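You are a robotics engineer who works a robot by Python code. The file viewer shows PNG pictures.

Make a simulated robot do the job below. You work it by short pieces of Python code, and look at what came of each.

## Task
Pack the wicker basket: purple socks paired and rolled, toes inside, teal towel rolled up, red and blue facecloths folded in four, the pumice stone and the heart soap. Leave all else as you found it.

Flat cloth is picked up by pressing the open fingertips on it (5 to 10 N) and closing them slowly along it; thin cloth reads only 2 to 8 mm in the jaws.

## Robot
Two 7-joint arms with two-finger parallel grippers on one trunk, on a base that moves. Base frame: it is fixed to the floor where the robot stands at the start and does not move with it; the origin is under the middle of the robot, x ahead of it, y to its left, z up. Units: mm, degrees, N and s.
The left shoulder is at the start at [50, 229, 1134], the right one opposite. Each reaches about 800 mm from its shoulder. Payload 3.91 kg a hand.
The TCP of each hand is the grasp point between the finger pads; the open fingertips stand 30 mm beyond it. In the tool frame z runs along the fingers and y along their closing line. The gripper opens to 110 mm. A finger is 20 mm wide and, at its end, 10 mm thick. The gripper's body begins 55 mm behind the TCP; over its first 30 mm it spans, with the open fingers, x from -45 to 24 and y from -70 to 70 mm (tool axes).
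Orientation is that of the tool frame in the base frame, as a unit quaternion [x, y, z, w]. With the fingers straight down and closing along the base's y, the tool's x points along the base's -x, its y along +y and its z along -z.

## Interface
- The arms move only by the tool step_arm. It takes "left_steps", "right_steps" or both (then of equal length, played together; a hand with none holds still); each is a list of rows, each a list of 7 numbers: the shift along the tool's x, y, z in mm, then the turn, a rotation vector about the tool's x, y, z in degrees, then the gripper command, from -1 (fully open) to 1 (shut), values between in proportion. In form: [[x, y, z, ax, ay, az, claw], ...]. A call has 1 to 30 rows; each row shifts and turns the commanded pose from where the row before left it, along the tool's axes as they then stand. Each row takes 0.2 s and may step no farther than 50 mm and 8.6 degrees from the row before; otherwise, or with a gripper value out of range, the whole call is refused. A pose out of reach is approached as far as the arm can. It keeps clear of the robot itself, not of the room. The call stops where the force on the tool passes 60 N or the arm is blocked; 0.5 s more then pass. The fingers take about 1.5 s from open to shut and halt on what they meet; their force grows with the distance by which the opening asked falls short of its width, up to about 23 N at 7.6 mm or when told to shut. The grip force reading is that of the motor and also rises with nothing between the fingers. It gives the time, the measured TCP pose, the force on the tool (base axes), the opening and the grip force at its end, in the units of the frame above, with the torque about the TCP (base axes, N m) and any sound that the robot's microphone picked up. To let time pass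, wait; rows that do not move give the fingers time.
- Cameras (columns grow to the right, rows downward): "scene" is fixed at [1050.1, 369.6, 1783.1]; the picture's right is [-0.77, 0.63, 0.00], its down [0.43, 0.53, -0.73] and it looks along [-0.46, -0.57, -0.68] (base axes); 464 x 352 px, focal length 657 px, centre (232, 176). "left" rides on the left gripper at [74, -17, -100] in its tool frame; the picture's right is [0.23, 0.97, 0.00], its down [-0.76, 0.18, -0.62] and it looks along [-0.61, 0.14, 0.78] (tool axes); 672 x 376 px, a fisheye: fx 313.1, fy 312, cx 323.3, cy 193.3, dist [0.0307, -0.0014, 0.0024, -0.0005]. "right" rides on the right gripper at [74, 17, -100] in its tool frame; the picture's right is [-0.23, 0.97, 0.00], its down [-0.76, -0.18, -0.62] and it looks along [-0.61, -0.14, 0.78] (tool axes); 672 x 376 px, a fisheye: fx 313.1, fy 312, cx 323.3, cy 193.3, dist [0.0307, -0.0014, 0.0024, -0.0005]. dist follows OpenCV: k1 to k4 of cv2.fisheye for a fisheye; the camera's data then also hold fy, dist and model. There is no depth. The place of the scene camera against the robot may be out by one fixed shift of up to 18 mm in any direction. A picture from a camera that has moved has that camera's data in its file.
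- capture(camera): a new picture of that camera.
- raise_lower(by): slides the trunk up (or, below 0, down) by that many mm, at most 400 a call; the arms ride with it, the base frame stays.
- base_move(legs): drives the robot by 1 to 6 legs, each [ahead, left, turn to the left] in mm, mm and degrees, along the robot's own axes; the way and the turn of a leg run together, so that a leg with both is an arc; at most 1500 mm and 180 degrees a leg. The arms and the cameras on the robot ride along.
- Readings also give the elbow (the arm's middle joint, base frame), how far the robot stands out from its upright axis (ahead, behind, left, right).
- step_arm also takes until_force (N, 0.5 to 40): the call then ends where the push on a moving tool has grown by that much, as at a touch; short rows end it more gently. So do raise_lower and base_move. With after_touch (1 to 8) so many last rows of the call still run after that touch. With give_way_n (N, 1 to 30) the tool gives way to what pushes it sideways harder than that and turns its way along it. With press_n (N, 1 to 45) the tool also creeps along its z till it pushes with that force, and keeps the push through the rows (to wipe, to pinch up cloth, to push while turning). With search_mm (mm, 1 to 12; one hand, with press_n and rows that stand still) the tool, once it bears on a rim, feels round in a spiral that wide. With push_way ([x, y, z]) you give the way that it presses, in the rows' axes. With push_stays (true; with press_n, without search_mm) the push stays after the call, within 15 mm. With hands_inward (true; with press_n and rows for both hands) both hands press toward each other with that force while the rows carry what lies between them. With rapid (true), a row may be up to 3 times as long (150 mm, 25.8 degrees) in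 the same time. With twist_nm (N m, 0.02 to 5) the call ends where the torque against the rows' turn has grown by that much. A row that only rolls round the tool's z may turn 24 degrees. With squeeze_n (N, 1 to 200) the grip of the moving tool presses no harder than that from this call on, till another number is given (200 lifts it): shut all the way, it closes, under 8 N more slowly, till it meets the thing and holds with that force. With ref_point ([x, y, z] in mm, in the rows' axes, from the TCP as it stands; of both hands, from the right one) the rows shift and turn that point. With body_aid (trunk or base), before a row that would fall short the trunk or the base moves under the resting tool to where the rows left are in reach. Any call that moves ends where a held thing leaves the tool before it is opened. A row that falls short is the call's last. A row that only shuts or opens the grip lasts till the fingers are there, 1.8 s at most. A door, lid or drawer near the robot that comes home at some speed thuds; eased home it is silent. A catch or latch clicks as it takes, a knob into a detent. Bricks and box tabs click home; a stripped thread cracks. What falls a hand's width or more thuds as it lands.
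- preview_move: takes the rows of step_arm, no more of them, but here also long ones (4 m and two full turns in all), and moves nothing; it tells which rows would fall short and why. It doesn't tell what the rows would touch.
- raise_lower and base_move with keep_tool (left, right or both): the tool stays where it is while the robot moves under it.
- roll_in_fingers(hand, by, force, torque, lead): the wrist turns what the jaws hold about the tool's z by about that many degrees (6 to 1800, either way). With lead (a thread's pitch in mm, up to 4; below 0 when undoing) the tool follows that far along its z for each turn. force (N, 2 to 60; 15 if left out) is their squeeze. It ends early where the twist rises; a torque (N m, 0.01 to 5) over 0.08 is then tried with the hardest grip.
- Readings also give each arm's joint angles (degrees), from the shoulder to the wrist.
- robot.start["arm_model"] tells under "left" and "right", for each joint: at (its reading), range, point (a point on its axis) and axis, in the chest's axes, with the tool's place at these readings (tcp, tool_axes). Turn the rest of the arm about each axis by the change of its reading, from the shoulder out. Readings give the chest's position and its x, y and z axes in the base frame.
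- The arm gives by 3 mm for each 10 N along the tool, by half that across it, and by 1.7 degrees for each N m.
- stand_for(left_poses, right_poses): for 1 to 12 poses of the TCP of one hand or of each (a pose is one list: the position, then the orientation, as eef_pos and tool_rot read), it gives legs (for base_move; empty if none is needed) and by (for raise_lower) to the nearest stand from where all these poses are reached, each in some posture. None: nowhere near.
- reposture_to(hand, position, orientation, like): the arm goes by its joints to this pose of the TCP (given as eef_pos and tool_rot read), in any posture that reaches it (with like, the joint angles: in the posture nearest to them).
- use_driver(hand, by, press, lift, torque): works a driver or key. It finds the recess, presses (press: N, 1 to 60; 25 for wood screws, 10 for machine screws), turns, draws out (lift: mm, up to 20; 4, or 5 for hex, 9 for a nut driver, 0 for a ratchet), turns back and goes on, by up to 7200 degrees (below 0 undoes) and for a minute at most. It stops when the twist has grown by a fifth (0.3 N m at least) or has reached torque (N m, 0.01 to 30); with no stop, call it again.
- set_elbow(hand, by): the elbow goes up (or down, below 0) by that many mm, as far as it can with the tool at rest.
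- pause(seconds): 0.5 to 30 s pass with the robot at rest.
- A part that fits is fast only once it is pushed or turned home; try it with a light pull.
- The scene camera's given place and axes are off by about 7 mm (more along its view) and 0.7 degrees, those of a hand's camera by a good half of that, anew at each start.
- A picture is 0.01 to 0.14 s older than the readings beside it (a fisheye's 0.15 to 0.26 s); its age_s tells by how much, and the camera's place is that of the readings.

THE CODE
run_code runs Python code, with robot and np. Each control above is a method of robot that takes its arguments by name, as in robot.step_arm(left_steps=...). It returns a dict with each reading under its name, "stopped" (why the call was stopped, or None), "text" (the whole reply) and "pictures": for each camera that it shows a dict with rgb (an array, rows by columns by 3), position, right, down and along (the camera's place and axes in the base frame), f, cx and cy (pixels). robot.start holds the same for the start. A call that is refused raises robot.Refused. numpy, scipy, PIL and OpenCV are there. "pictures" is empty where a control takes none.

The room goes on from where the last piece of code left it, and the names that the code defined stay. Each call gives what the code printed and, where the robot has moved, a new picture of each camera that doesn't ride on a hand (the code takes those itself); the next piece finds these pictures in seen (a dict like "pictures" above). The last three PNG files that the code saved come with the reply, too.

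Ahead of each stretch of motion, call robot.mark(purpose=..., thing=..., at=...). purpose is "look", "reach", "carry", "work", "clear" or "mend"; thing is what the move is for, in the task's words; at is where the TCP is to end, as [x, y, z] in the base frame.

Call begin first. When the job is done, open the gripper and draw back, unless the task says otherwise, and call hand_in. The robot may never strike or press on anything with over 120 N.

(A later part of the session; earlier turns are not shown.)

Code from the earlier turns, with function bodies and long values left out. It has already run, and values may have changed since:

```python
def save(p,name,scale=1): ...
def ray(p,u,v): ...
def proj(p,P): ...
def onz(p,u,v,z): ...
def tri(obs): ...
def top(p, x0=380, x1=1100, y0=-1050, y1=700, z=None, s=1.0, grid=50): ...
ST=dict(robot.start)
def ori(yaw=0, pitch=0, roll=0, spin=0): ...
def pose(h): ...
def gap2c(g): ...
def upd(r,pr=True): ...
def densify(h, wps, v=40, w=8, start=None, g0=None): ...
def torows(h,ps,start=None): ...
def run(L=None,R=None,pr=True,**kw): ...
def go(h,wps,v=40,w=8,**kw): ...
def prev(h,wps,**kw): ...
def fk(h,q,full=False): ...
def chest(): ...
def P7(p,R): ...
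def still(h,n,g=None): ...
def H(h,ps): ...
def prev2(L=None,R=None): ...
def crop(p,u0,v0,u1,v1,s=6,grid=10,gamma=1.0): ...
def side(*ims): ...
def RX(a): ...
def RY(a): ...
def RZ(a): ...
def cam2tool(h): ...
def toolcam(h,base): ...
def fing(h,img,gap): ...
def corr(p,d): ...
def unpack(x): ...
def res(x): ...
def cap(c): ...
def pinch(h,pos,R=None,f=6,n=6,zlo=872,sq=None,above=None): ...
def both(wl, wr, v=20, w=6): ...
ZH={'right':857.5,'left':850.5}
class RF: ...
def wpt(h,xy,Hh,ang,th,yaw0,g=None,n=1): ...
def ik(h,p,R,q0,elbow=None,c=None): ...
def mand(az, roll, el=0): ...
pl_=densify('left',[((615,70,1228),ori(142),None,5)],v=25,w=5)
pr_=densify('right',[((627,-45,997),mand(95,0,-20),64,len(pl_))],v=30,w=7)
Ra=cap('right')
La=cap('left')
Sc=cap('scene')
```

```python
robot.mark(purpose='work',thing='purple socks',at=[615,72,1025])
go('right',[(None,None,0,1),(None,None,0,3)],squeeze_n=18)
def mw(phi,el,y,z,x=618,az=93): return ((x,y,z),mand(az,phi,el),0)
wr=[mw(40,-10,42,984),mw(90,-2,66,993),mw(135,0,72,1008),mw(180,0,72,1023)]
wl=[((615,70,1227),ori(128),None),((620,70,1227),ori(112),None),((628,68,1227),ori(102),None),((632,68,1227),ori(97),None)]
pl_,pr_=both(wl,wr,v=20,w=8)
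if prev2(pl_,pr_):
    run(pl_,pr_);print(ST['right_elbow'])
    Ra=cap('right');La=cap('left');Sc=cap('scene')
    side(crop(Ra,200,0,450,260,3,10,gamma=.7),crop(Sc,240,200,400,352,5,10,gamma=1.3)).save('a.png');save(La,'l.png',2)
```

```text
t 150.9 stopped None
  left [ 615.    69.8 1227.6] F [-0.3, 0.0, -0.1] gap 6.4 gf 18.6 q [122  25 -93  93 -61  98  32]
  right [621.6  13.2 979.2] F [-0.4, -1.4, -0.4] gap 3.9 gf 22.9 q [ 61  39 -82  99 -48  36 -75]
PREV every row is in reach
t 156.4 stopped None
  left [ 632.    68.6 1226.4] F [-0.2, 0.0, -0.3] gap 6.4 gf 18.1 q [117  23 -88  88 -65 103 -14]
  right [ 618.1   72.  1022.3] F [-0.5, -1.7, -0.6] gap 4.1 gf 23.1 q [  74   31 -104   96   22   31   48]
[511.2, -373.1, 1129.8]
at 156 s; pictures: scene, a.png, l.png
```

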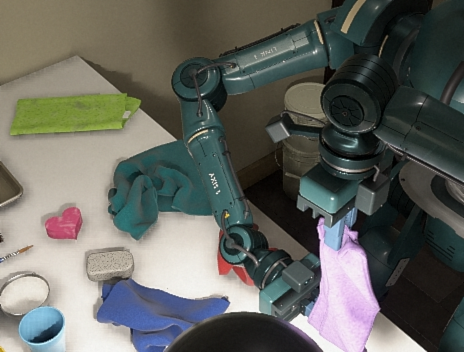

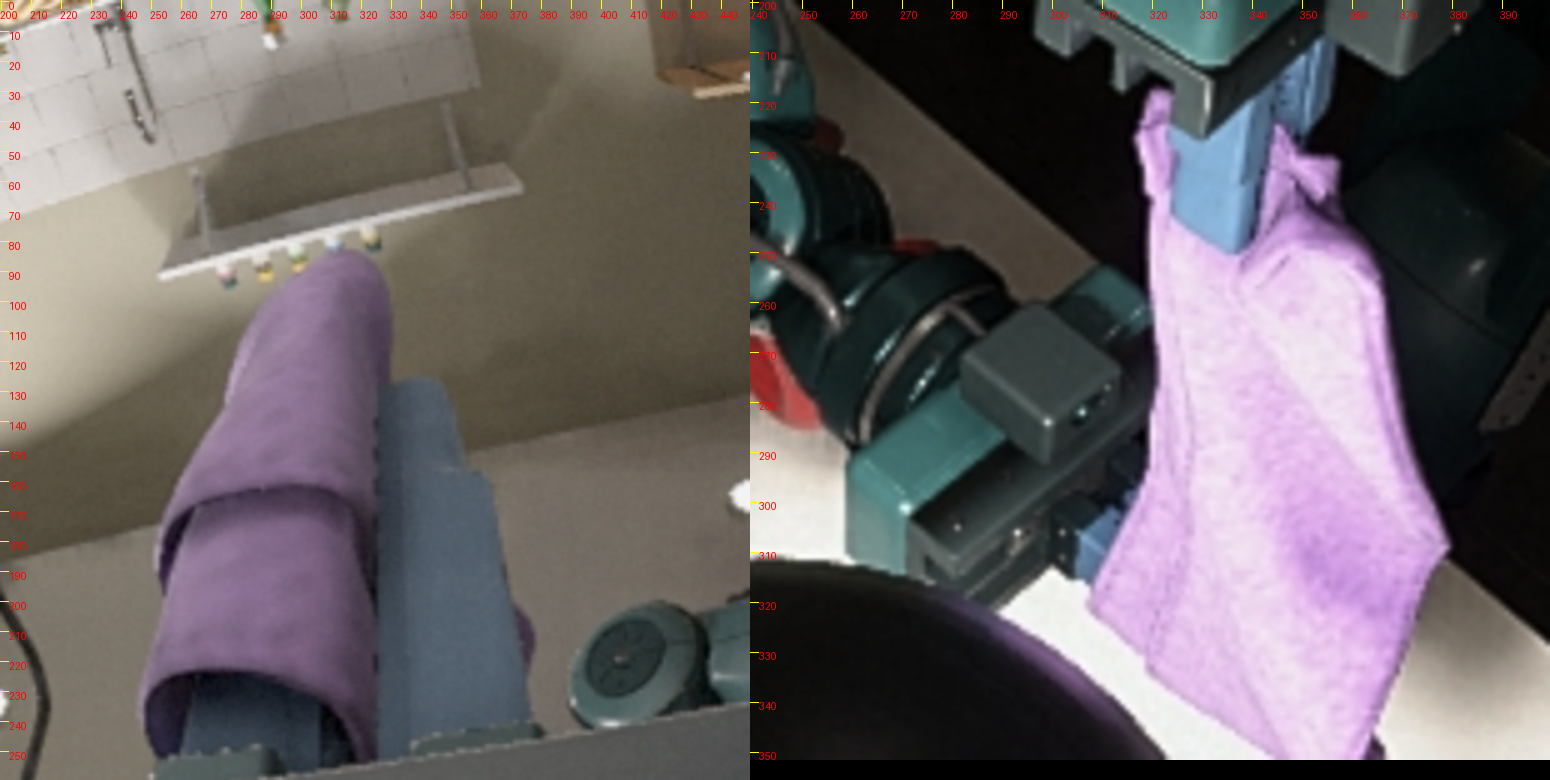

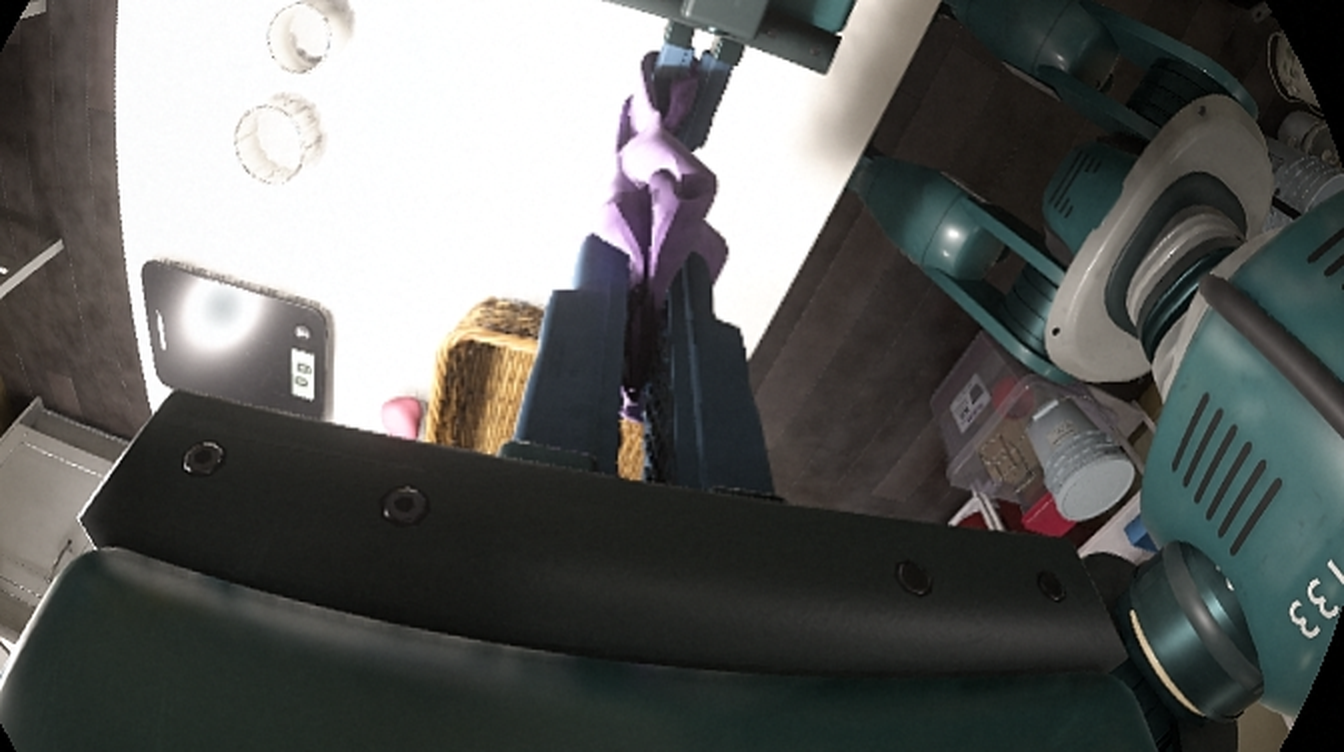

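```python
for top_ in (320,310,300):
    wr=[mw(225,0,74,1037),mw(270,0,76,1052),mw(top_,0,78,1052+(top_-270)/3)]
    wl=[((634,66,1227),ori(95),None),((634,65,1227),ori(93),None),((634,65,1227),ori(93),None)]
    pl_,pr_=both(wl,wr,v=20,w=8)
    if prev2(pl_,pr_):
        robot.mark(purpose='work',thing='purple socks',at=list(pr_[-1][0]))
        run(pl_,pr_);print(ST['right_elbow'],top_)
        Ra=cap('right');La=cap('left');Sc=cap('scene')
        side(crop(Ra,200,0,450,260,3,10,gamma=.7),crop(Sc,240,200,400,352,5,10,gamma=1.3)).save('a.png');save(La,'l.png',2)
        break
```

```text
PREV every row is in reach
t 161.4 stopped None
  left [ 634.2   64.4 1226.8] F [-0.3, 0.2, -1.0] gap 6.4 gf 18.2 q [116  22 -87  88 -66 103 -18]
  right [ 618.4   77.7 1070. ] F [-0.3, -2.2, 0.0] gap 4.1 gf 23.1 q [ 100   23 -130  100   61   42  166]
[537.0, -334.9, 1248.0] 320
at 161 s; pictures: scene, a.png, l.png
```

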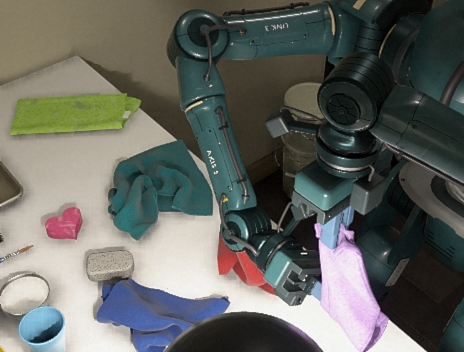

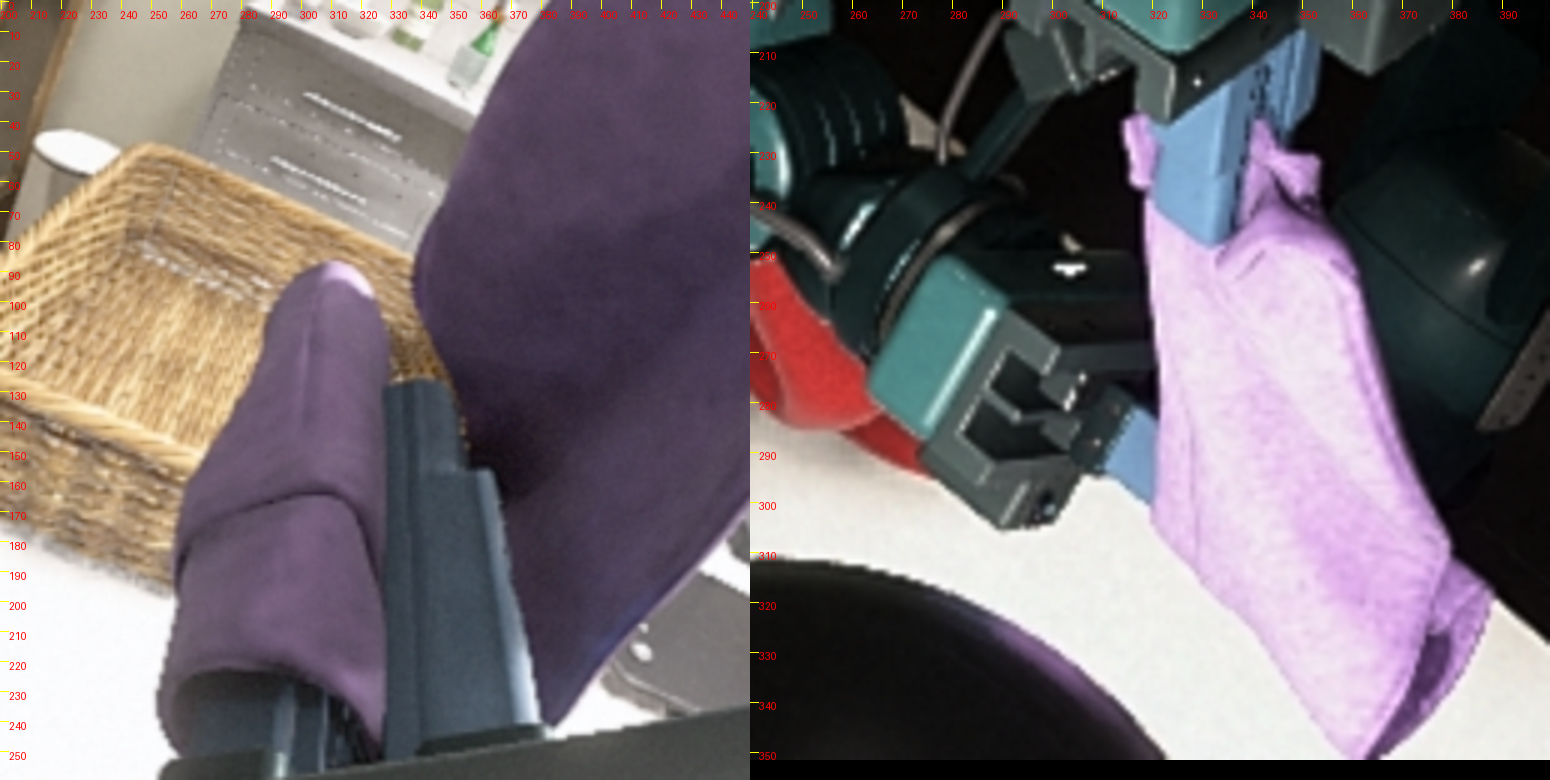

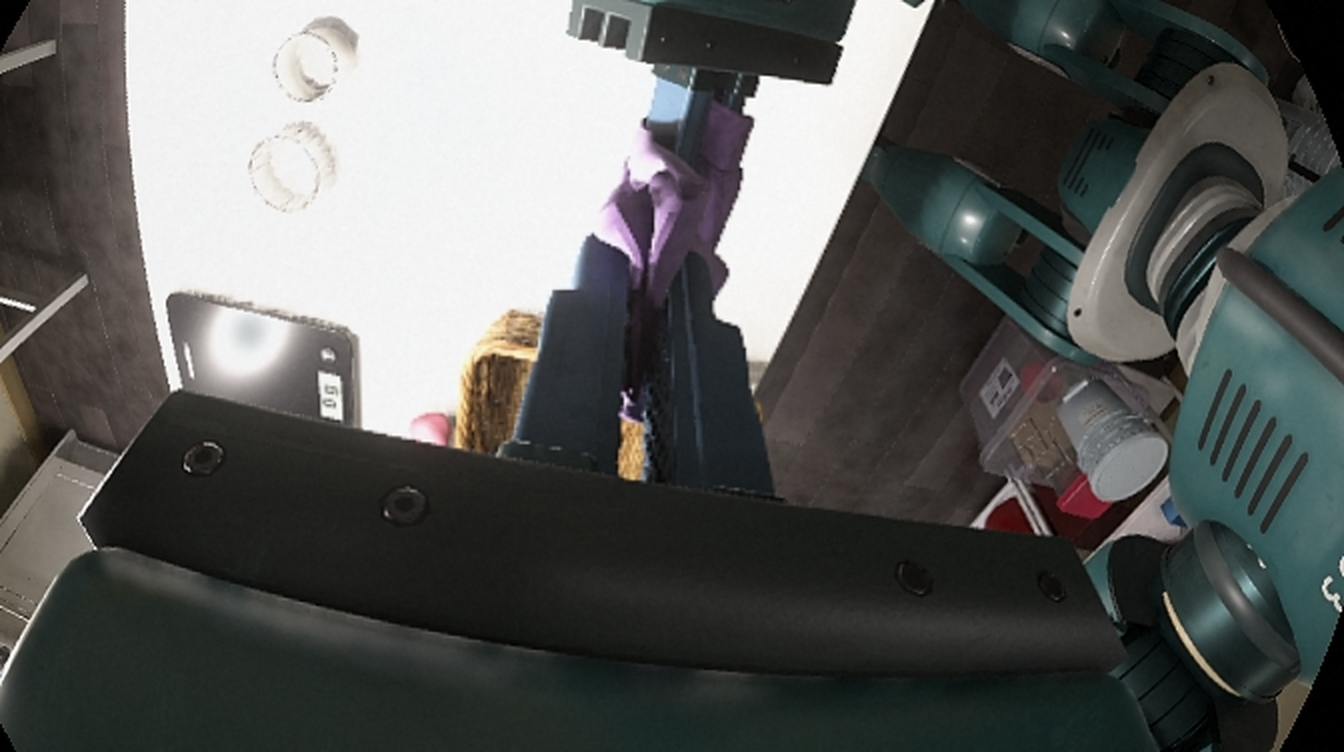

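```python
A=np.array([617,0,1070.])
def lw(dx,dz,y,g=None,yaw=93,n=1): return (A+[dx,y,dz+30],ori(yaw),g,n)
ps=densify('left',[lw(-25,116,66),lw(-60,90,66),lw(-84,48,66),lw(-88,30,66)],v=14)
if prev2(ps):
    robot.mark(purpose='work',thing='purple socks',at=list(ps[-1][0]))
    run(ps)
    Ra=cap('right');La=cap('left');Sc=cap('scene')
    side(crop(Ra,150,0,450,260,3,10,gamma=.7),crop(Sc,280,200,420,352,4,10,gamma=1.3)).save('a.png');save(La,'l.png',2)
```

```text
PREV every row is in reach
t 167.4 stopped None
  left [ 528.5   66.2 1130.6] F [0.2, 0.1, 0.2] gap 6.4 gf 18.2 q [111  30 -90 120 -68  90   2]
  right [ 617.9   77.7 1069.8] F [-1.0, -1.5, -0.7] gap 4.1 gf 22.7 q [ 100   23 -130  100   61   42  166]
at 167 s; pictures: scene, a.png, l.png
```

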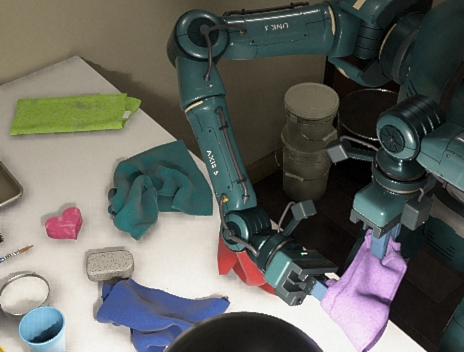

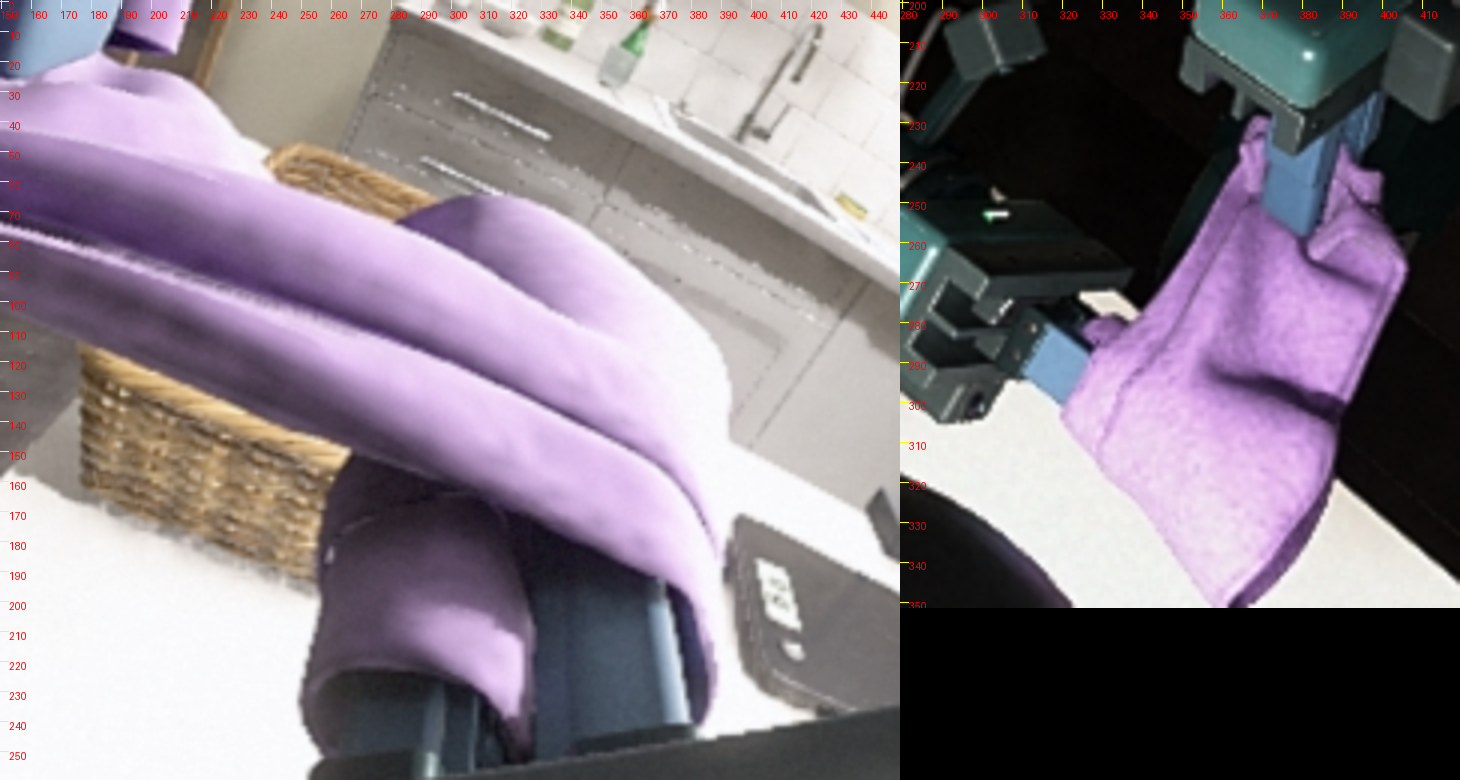

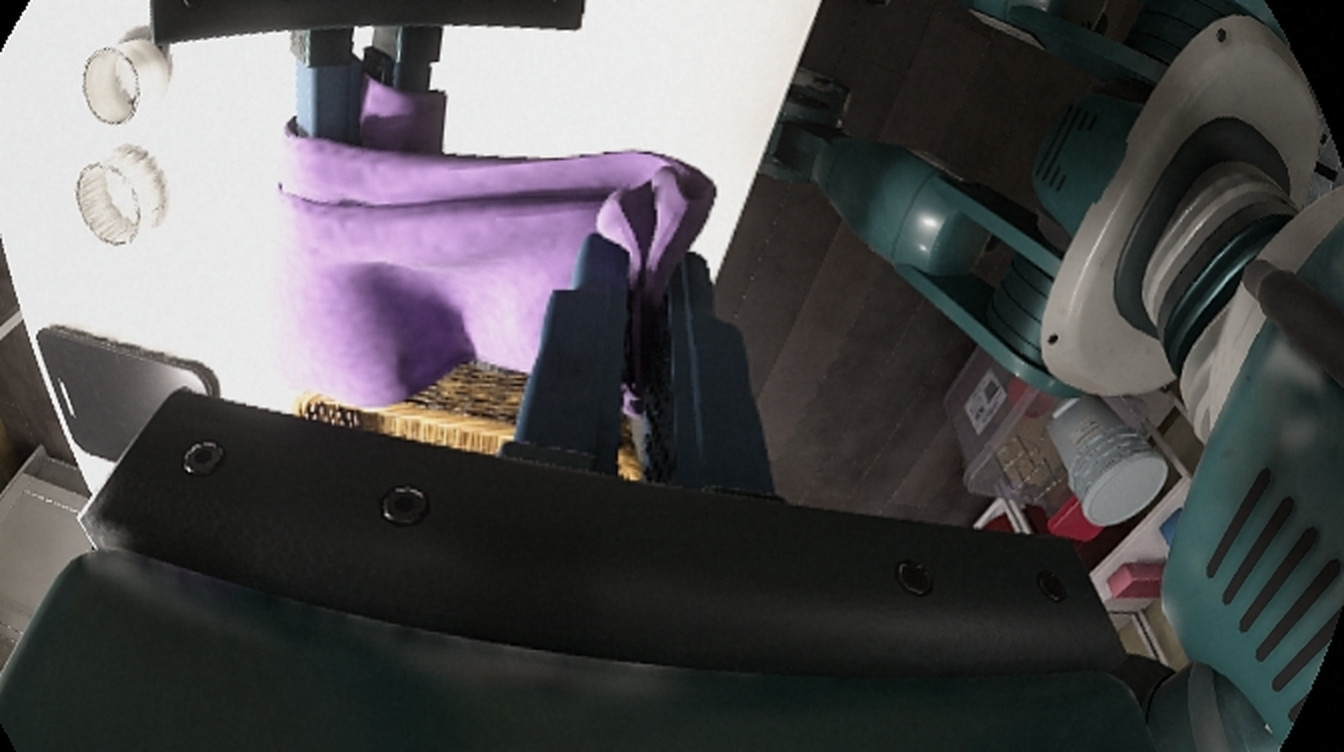

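```python
ps=densify('left',[lw(-84,8,80),lw(-84,8,80,36,n=4),lw(-92,50,84,50,n=3),lw(-60,85,100,70,n=3)],v=18)
if prev2(ps):
    robot.mark(purpose='clear',thing='purple socks',at=list(ps[-1][0]))
    run(ps)
    Ra=cap('right');La=cap('left');Sc=cap('scene')
    side(crop(Ra,150,0,450,260,3,10,gamma=.7),crop(Sc,280,220,420,352,4,10,gamma=1.3)).save('a.png');save(La,'l.png',2)
for az,ro in((70,345),(55,365),(45,380),(35,395)):
    print(az,ro,ik('right',(640,40,1070),mand(az,ro),ST['right_joint angles'],elbow=1230))
```

```text
PREV every row is in reach
t 170.6 stopped None
  left [ 557.3  100.2 1186. ] F [-0.3, 0.1, 0.0] gap 69.7 gf 0.0 q [116  35 -87 112 -64  98  -7]
  right [ 618.    77.6 1069.9] F [-0.6, -1.4, -0.9] gap 4.1 gf 22.6 q [ 100   23 -130  100   61   42  166]
70 345 (array([  97.,   33., -126.,  114.,  102.,   33.,  148.]), 0.0, array([ 515., -386., 1230.]))
55 365 (array([  97.,   30., -127.,  121.,  133.,   48.,  140.]), 0.0, array([ 524., -370., 1230.]))
45 380 (array([  96.,   25., -127.,  124.,  145.,   61.,  146.]), 0.0, array([ 534., -347., 1230.]))
35 395 (array([  96.,   19., -126.,  125.,  155.,   76.,  157.]), 0.0, array([ 545., -316., 1230.]))
at 171 s; pictures: scene, a.png, l.png
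```

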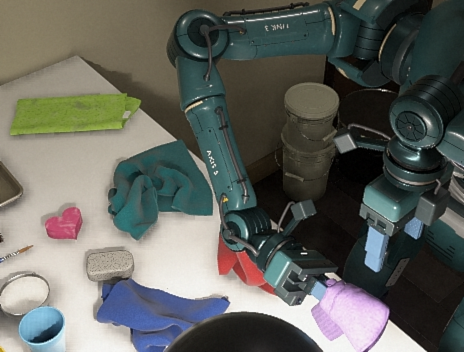

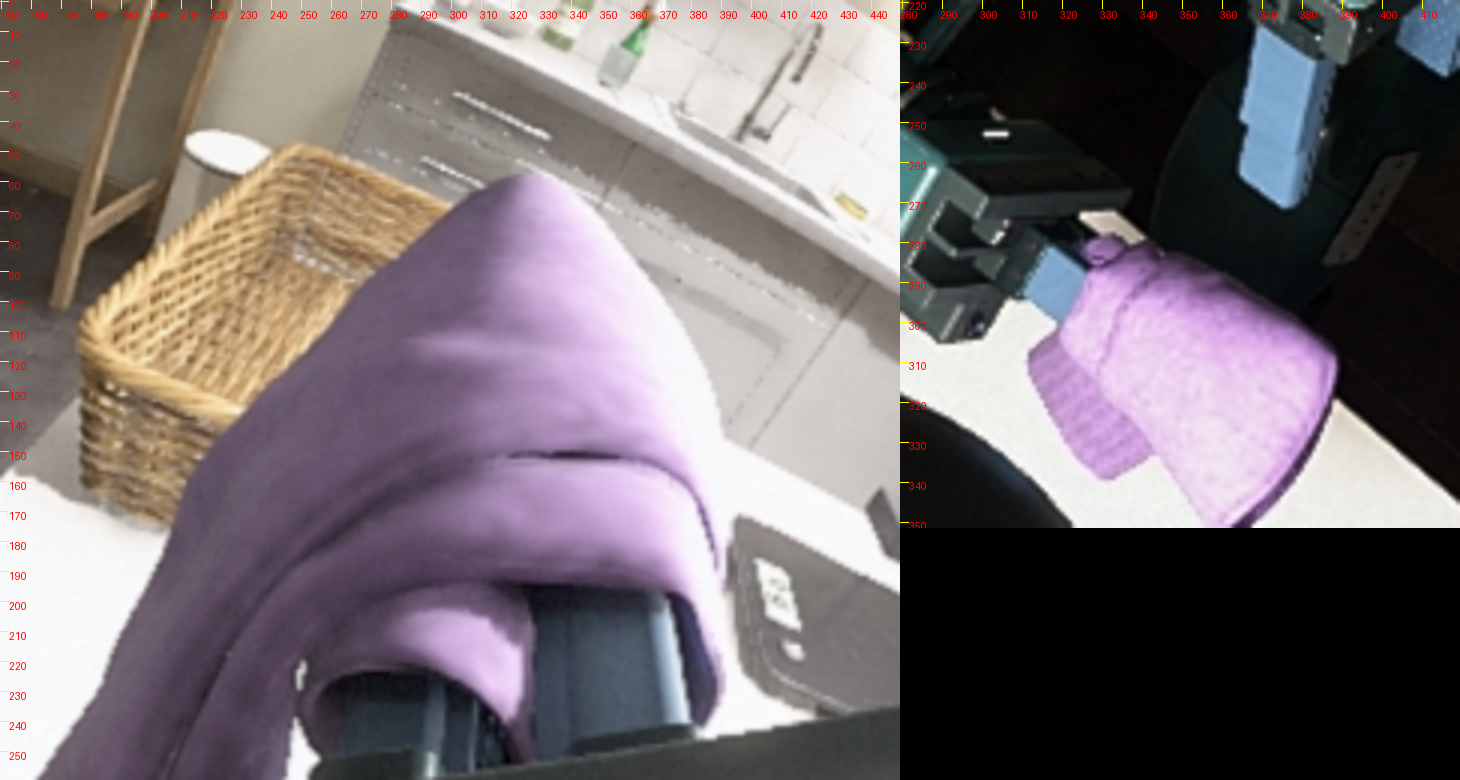

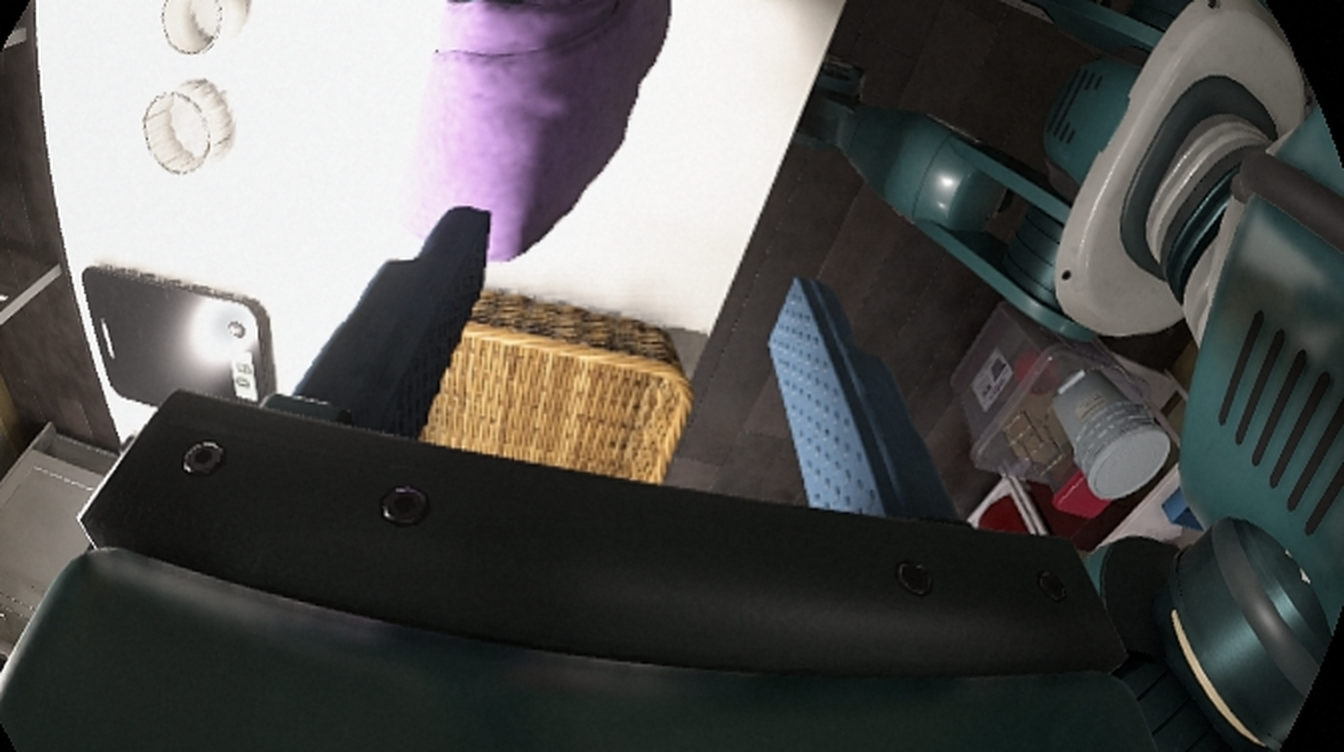

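```python
pr_=densify('right',[((624,64,1060),mand(70,345),0),((630,50,1050),mand(45,398),0)],v=20,w=6)
fl=RF('left',(655,75),135,45)
hA=1050-ZH['left']
pl_=densify('left',[fl.wp(0,hA+70,-20,80,len(pr_))],v=20,w=8)
if prev2(pl_,pr_):
    robot.mark(purpose='work',thing='purple socks',at=[630,50,1050])
    run(pl_,pr_);print(ST['right_elbow'])
    Ra=cap('right');La=cap('left');Sc=cap('scene')
    side(crop(Ra,150,0,450,260,3,10,gamma=.7),crop(Sc,260,220,400,352,4,10,gamma=1.3)).save('a.png');save(La,'l.png',2)
```

```text
PREV every row is in reach
t 175.4 stopped None
  left [ 661.3   67.7 1147.6] F [-0.2, 0.2, -0.1] gap 78.7 gf 0.0 q [ 115   10 -108   72  -58  106  -77]
  right [ 630.2   49.6 1049.7] F [-0.1, -1.7, 0.0] gap 4.1 gf 22.3 q [  74   31 -108  122  144   53  145]
[511.1, -374.1, 1131.0]
at 175 s; pictures: scene, a.png, l.png
```

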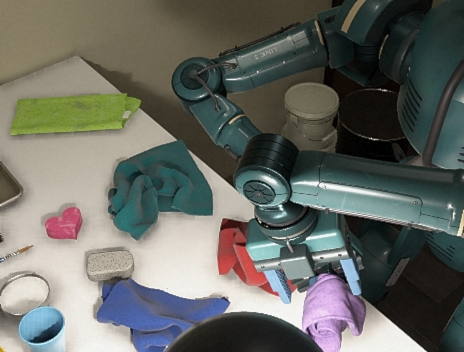

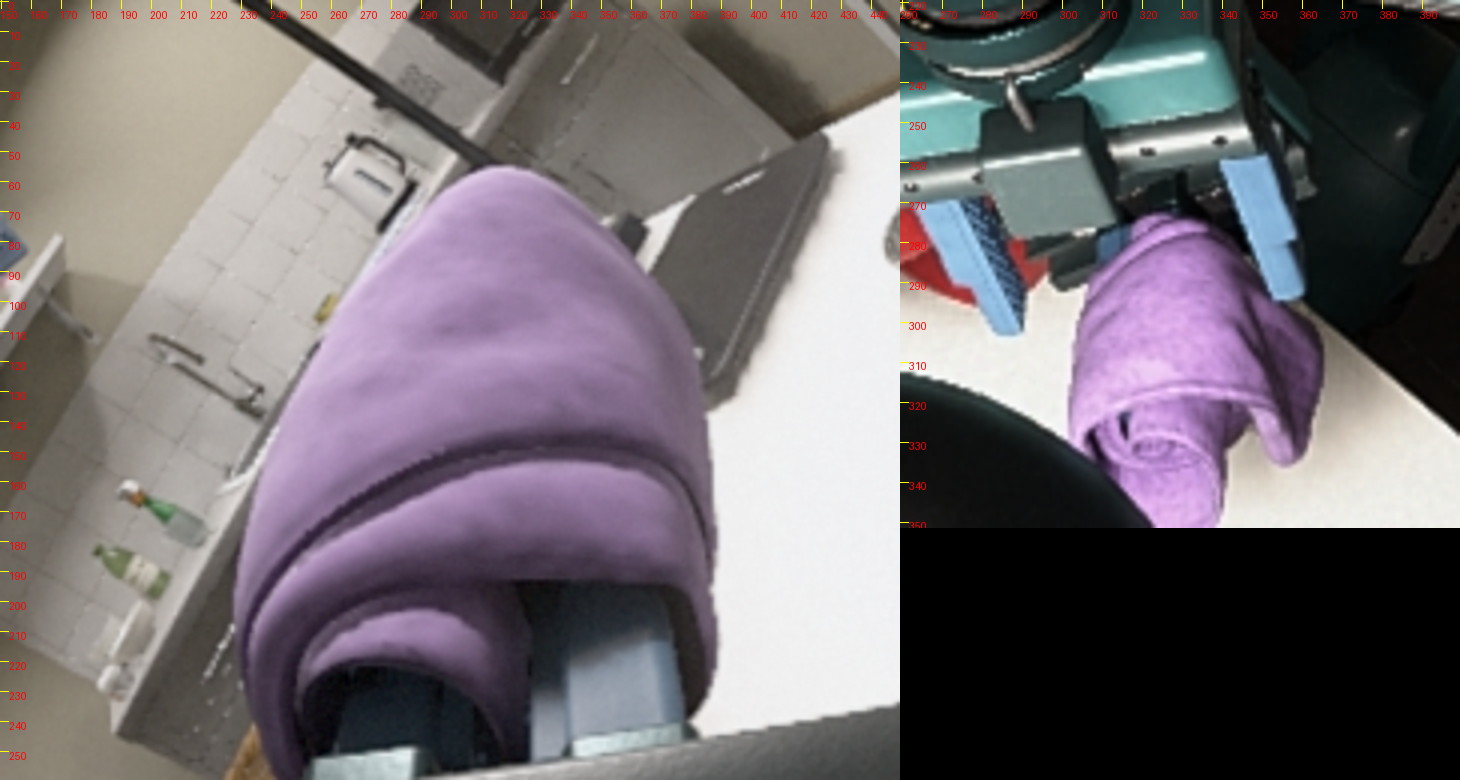

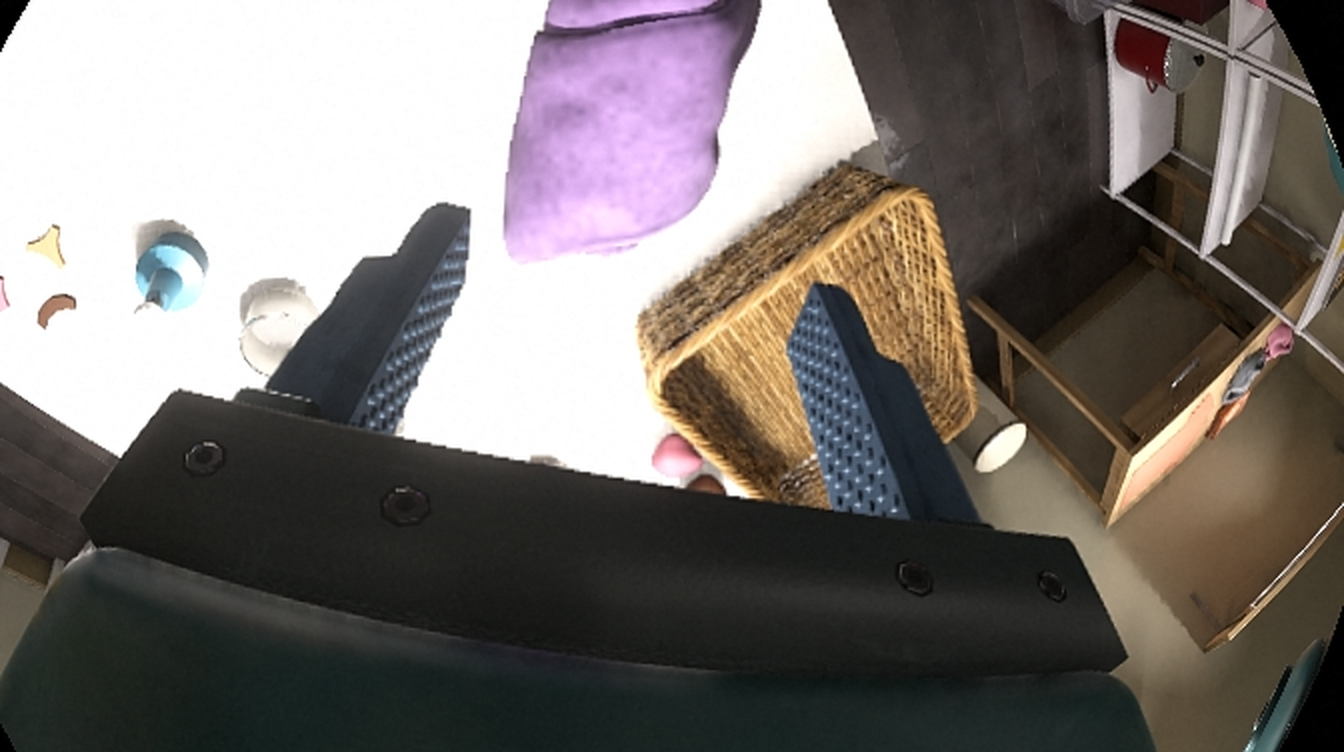

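```python
pr_=densify('right',[((630,50,1050),mand(45,418),0,4)],v=20,w=6)
fl=RF('left',(657,77),135,45)
pl_=densify('left',[fl.wp(0,245,-25,84,3),fl.wp(8,178,-25,84,4),fl.wp(6,178,-25,42,5)],v=20,w=8)
if prev2(pl_,pr_):
    robot.mark(purpose='reach',thing='purple socks',at=list(pl_[-1][0]))
    run(pl_,pr_)
    Ra=cap('right');La=cap('left');Sc=cap('scene')
    side(crop(Ra,150,0,450,260,3,10,gamma=.7),crop(Sc,260,220,400,352,4,10,gamma=1.3)).save('a.png');save(La,'l.png',2)
```

```text
PREV every row is in reach
t 180.6 stopped None
  left [ 660.5   74.8 1056.1] F [-7.7, 8.2, 4.0] gap 43.5 gf 6.3 q [ 107    8 -114   72  -61  101  -78]
  right [ 634.3   45.9 1048.2] F [7.1, -10.3, -4.2] gap 3.9 gf 23.4 q [ 64  33 -98 122 145  48 156]
at 181 s; pictures: scene, a.png, l.png
```

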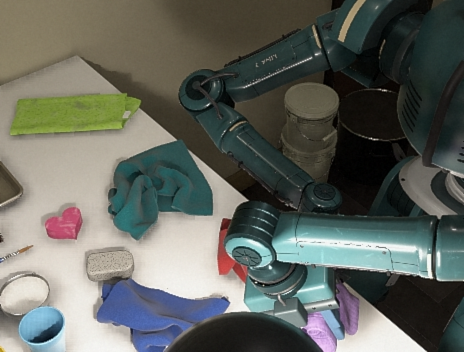

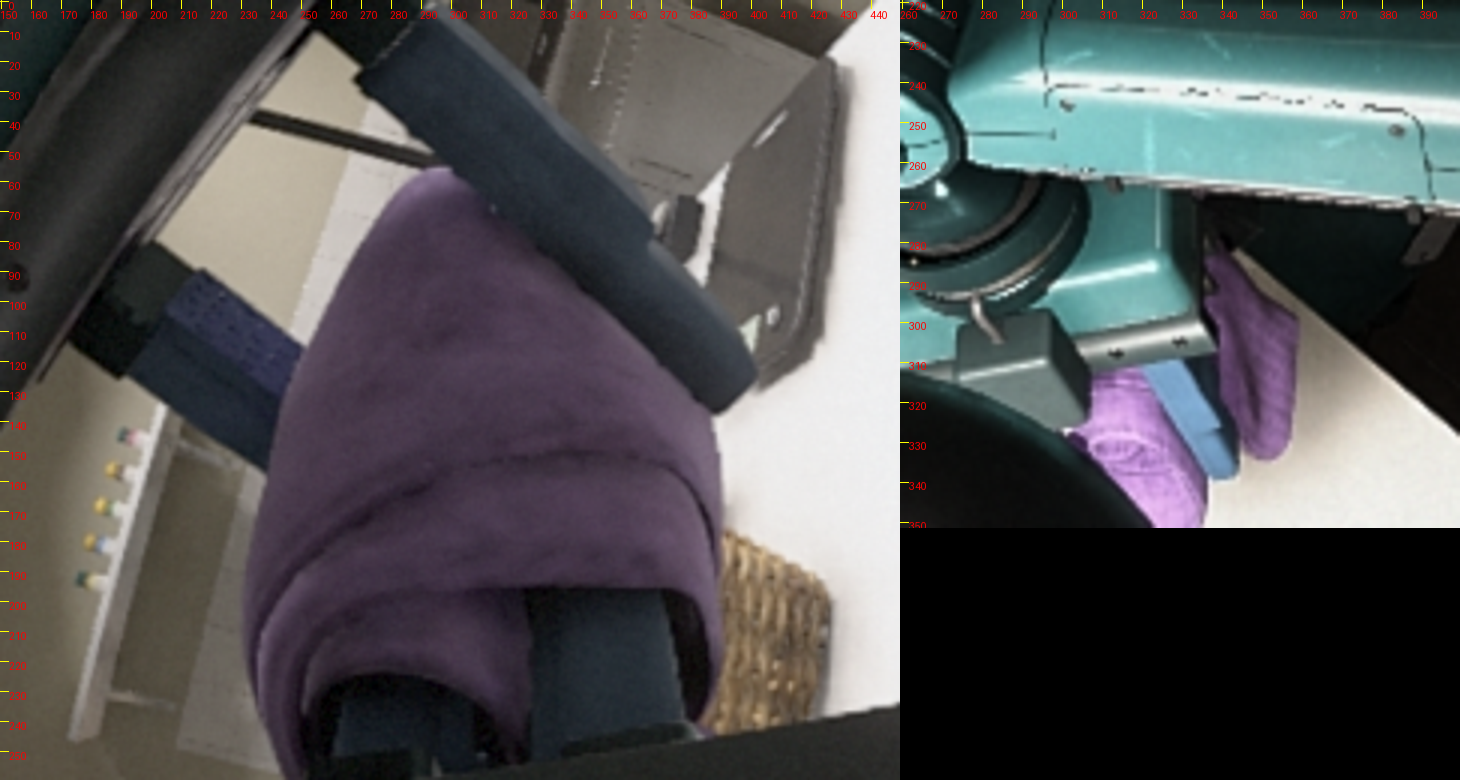

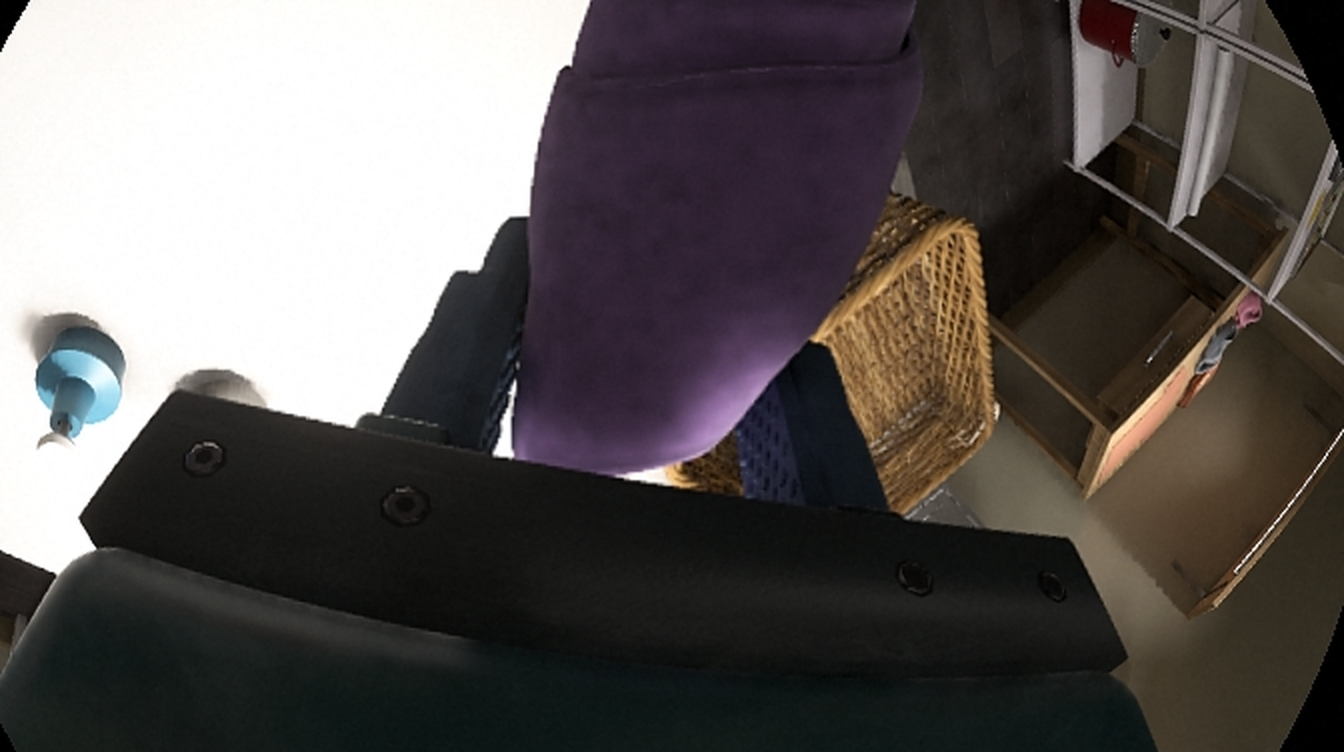

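```python
ax45=np.array([.7071,.7071,0]);f135=np.array([-.7071,.7071,0])
p,R=pose('left')
go('left',[(p+10*f135,None,None,2),(p+10*f135+9*ax45,None,None,2)])
go('left',[(None,None,24,3),(None,None,None,2)])
Ra=cap('right');La=cap('left');Sc=cap('scene')
side(crop(Ra,150,0,450,260,3,10,gamma=.7),crop(Sc,260,220,400,352,4,10,gamma=1.3)).save('a.png');save(La,'l.png',2)
```

```text
t 181.8 stopped stopped in row 3 (left hand): the held thing left the tool; the commanded pose is now the measured one
  left [ 657.9   81.9 1056.6] F [-1.4, 2.0, 1.8] gap 42.3 gf 1.5 q [ 108   10 -114   75  -62  100  -77]
  right [ 630.3   49.8 1049.9] F [1.0, -3.8, -2.1] gap 4.1 gf 23.2 q [ 64  33 -98 122 145  48 156]
t 183.7 stopped stopped in row 3 (left hand): the held thing left the tool; the commanded pose is now the measured one
  left [ 659.3   83.4 1056.4] F [0.9, 1.5, 0.1] gap 23.0 gf 0.4 q [ 108   10 -114   74  -62  100  -77]
  right [ 628.4   49.3 1050. ] F [-1.3, -2.9, -0.4] gap 4.1 gf 23.1 q [ 64  33 -98 123 144  48 156]
at 184 s; pictures: scene, a.png, l.png
```

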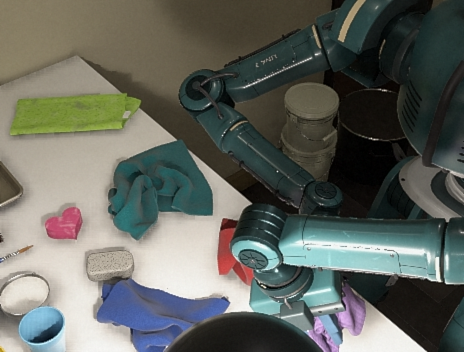

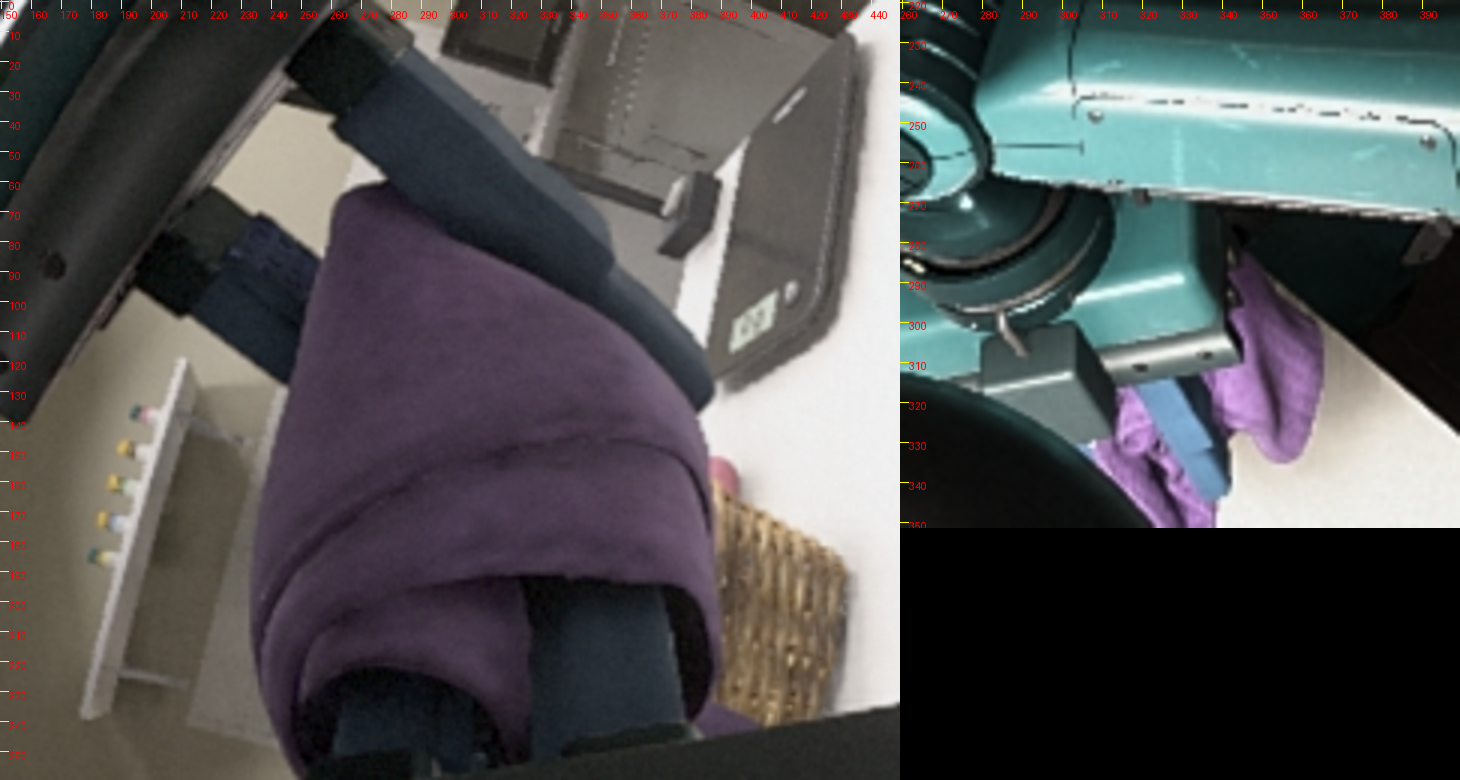

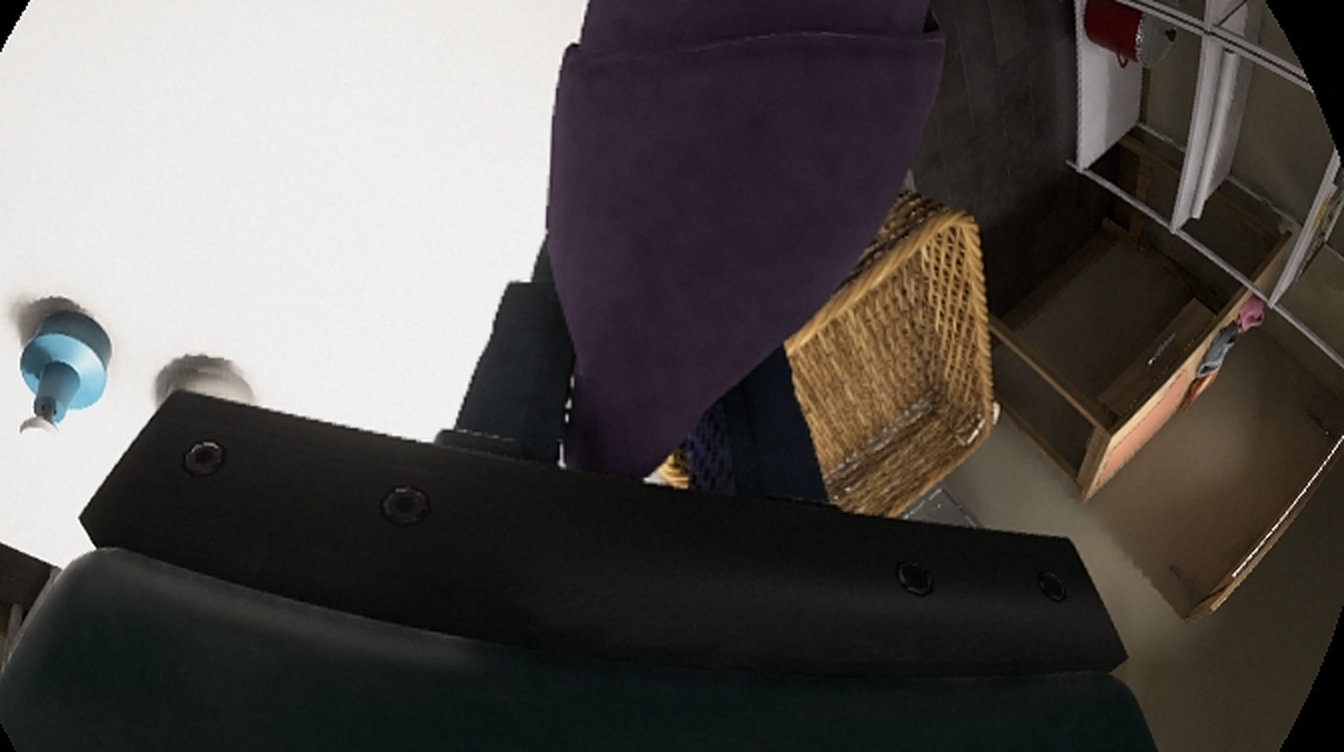

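```python
robot.mark(purpose='clear',thing='purple socks',at=list(pose('right')[0]-100*ax45))
go('left',[(None,None,0,1),(None,None,0,2)],squeeze_n=8)
go('right',[(None,None,9,1),(None,None,9,2)])
p,R=pose('right')
go('right',[(p-22*R.apply([0,0,1]),None,None,6)])
Ra=cap('right');La=cap('left');Sc=cap('scene')
side(crop(Ra,150,0,450,260,3,10,gamma=.7),crop(Sc,260,220,400,352,4,10,gamma=1.3)).save('a.png');save(La,'l.png',2)
```

```text
t 185.9 stopped None
  left [ 658.8   83.8 1056.6] F [1.3, 3.3, 0.7] gap 9.2 gf 7.5 q [ 108   10 -114   74  -62  100  -77]
  right [ 628.8   48.1 1049.6] F [-1.7, -4.9, -0.9] gap 4.1 gf 23.3 q [ 64  33 -98 123 144  48 156]
t 186.8 stopped None
  left [ 659.1   83.6 1056.7] F [0.5, 3.7, 0.9] gap 6.9 gf 13.0 q [ 108   10 -114   74  -62  100  -77]
  right [ 629.3   47.7 1049.1] F [-1.0, -5.5, -1.1] gap 7.6 gf 0.1 q [ 64  33 -98 123 144  48 156]
t 188.6 stopped None
  left [ 659.1   82.9 1056.7] F [-1.1, -0.5, -0.1] gap 6.2 gf 7.9 q [ 108   10 -114   74  -62  100  -77]
  right [ 613.    33.8 1049.8] F [0.9, -1.1, -0.3] gap 7.8 gf 0.1 q [ 63  36 -98 127 143  49 155]
at 189 s; pictures: scene, a.png, l.png
```

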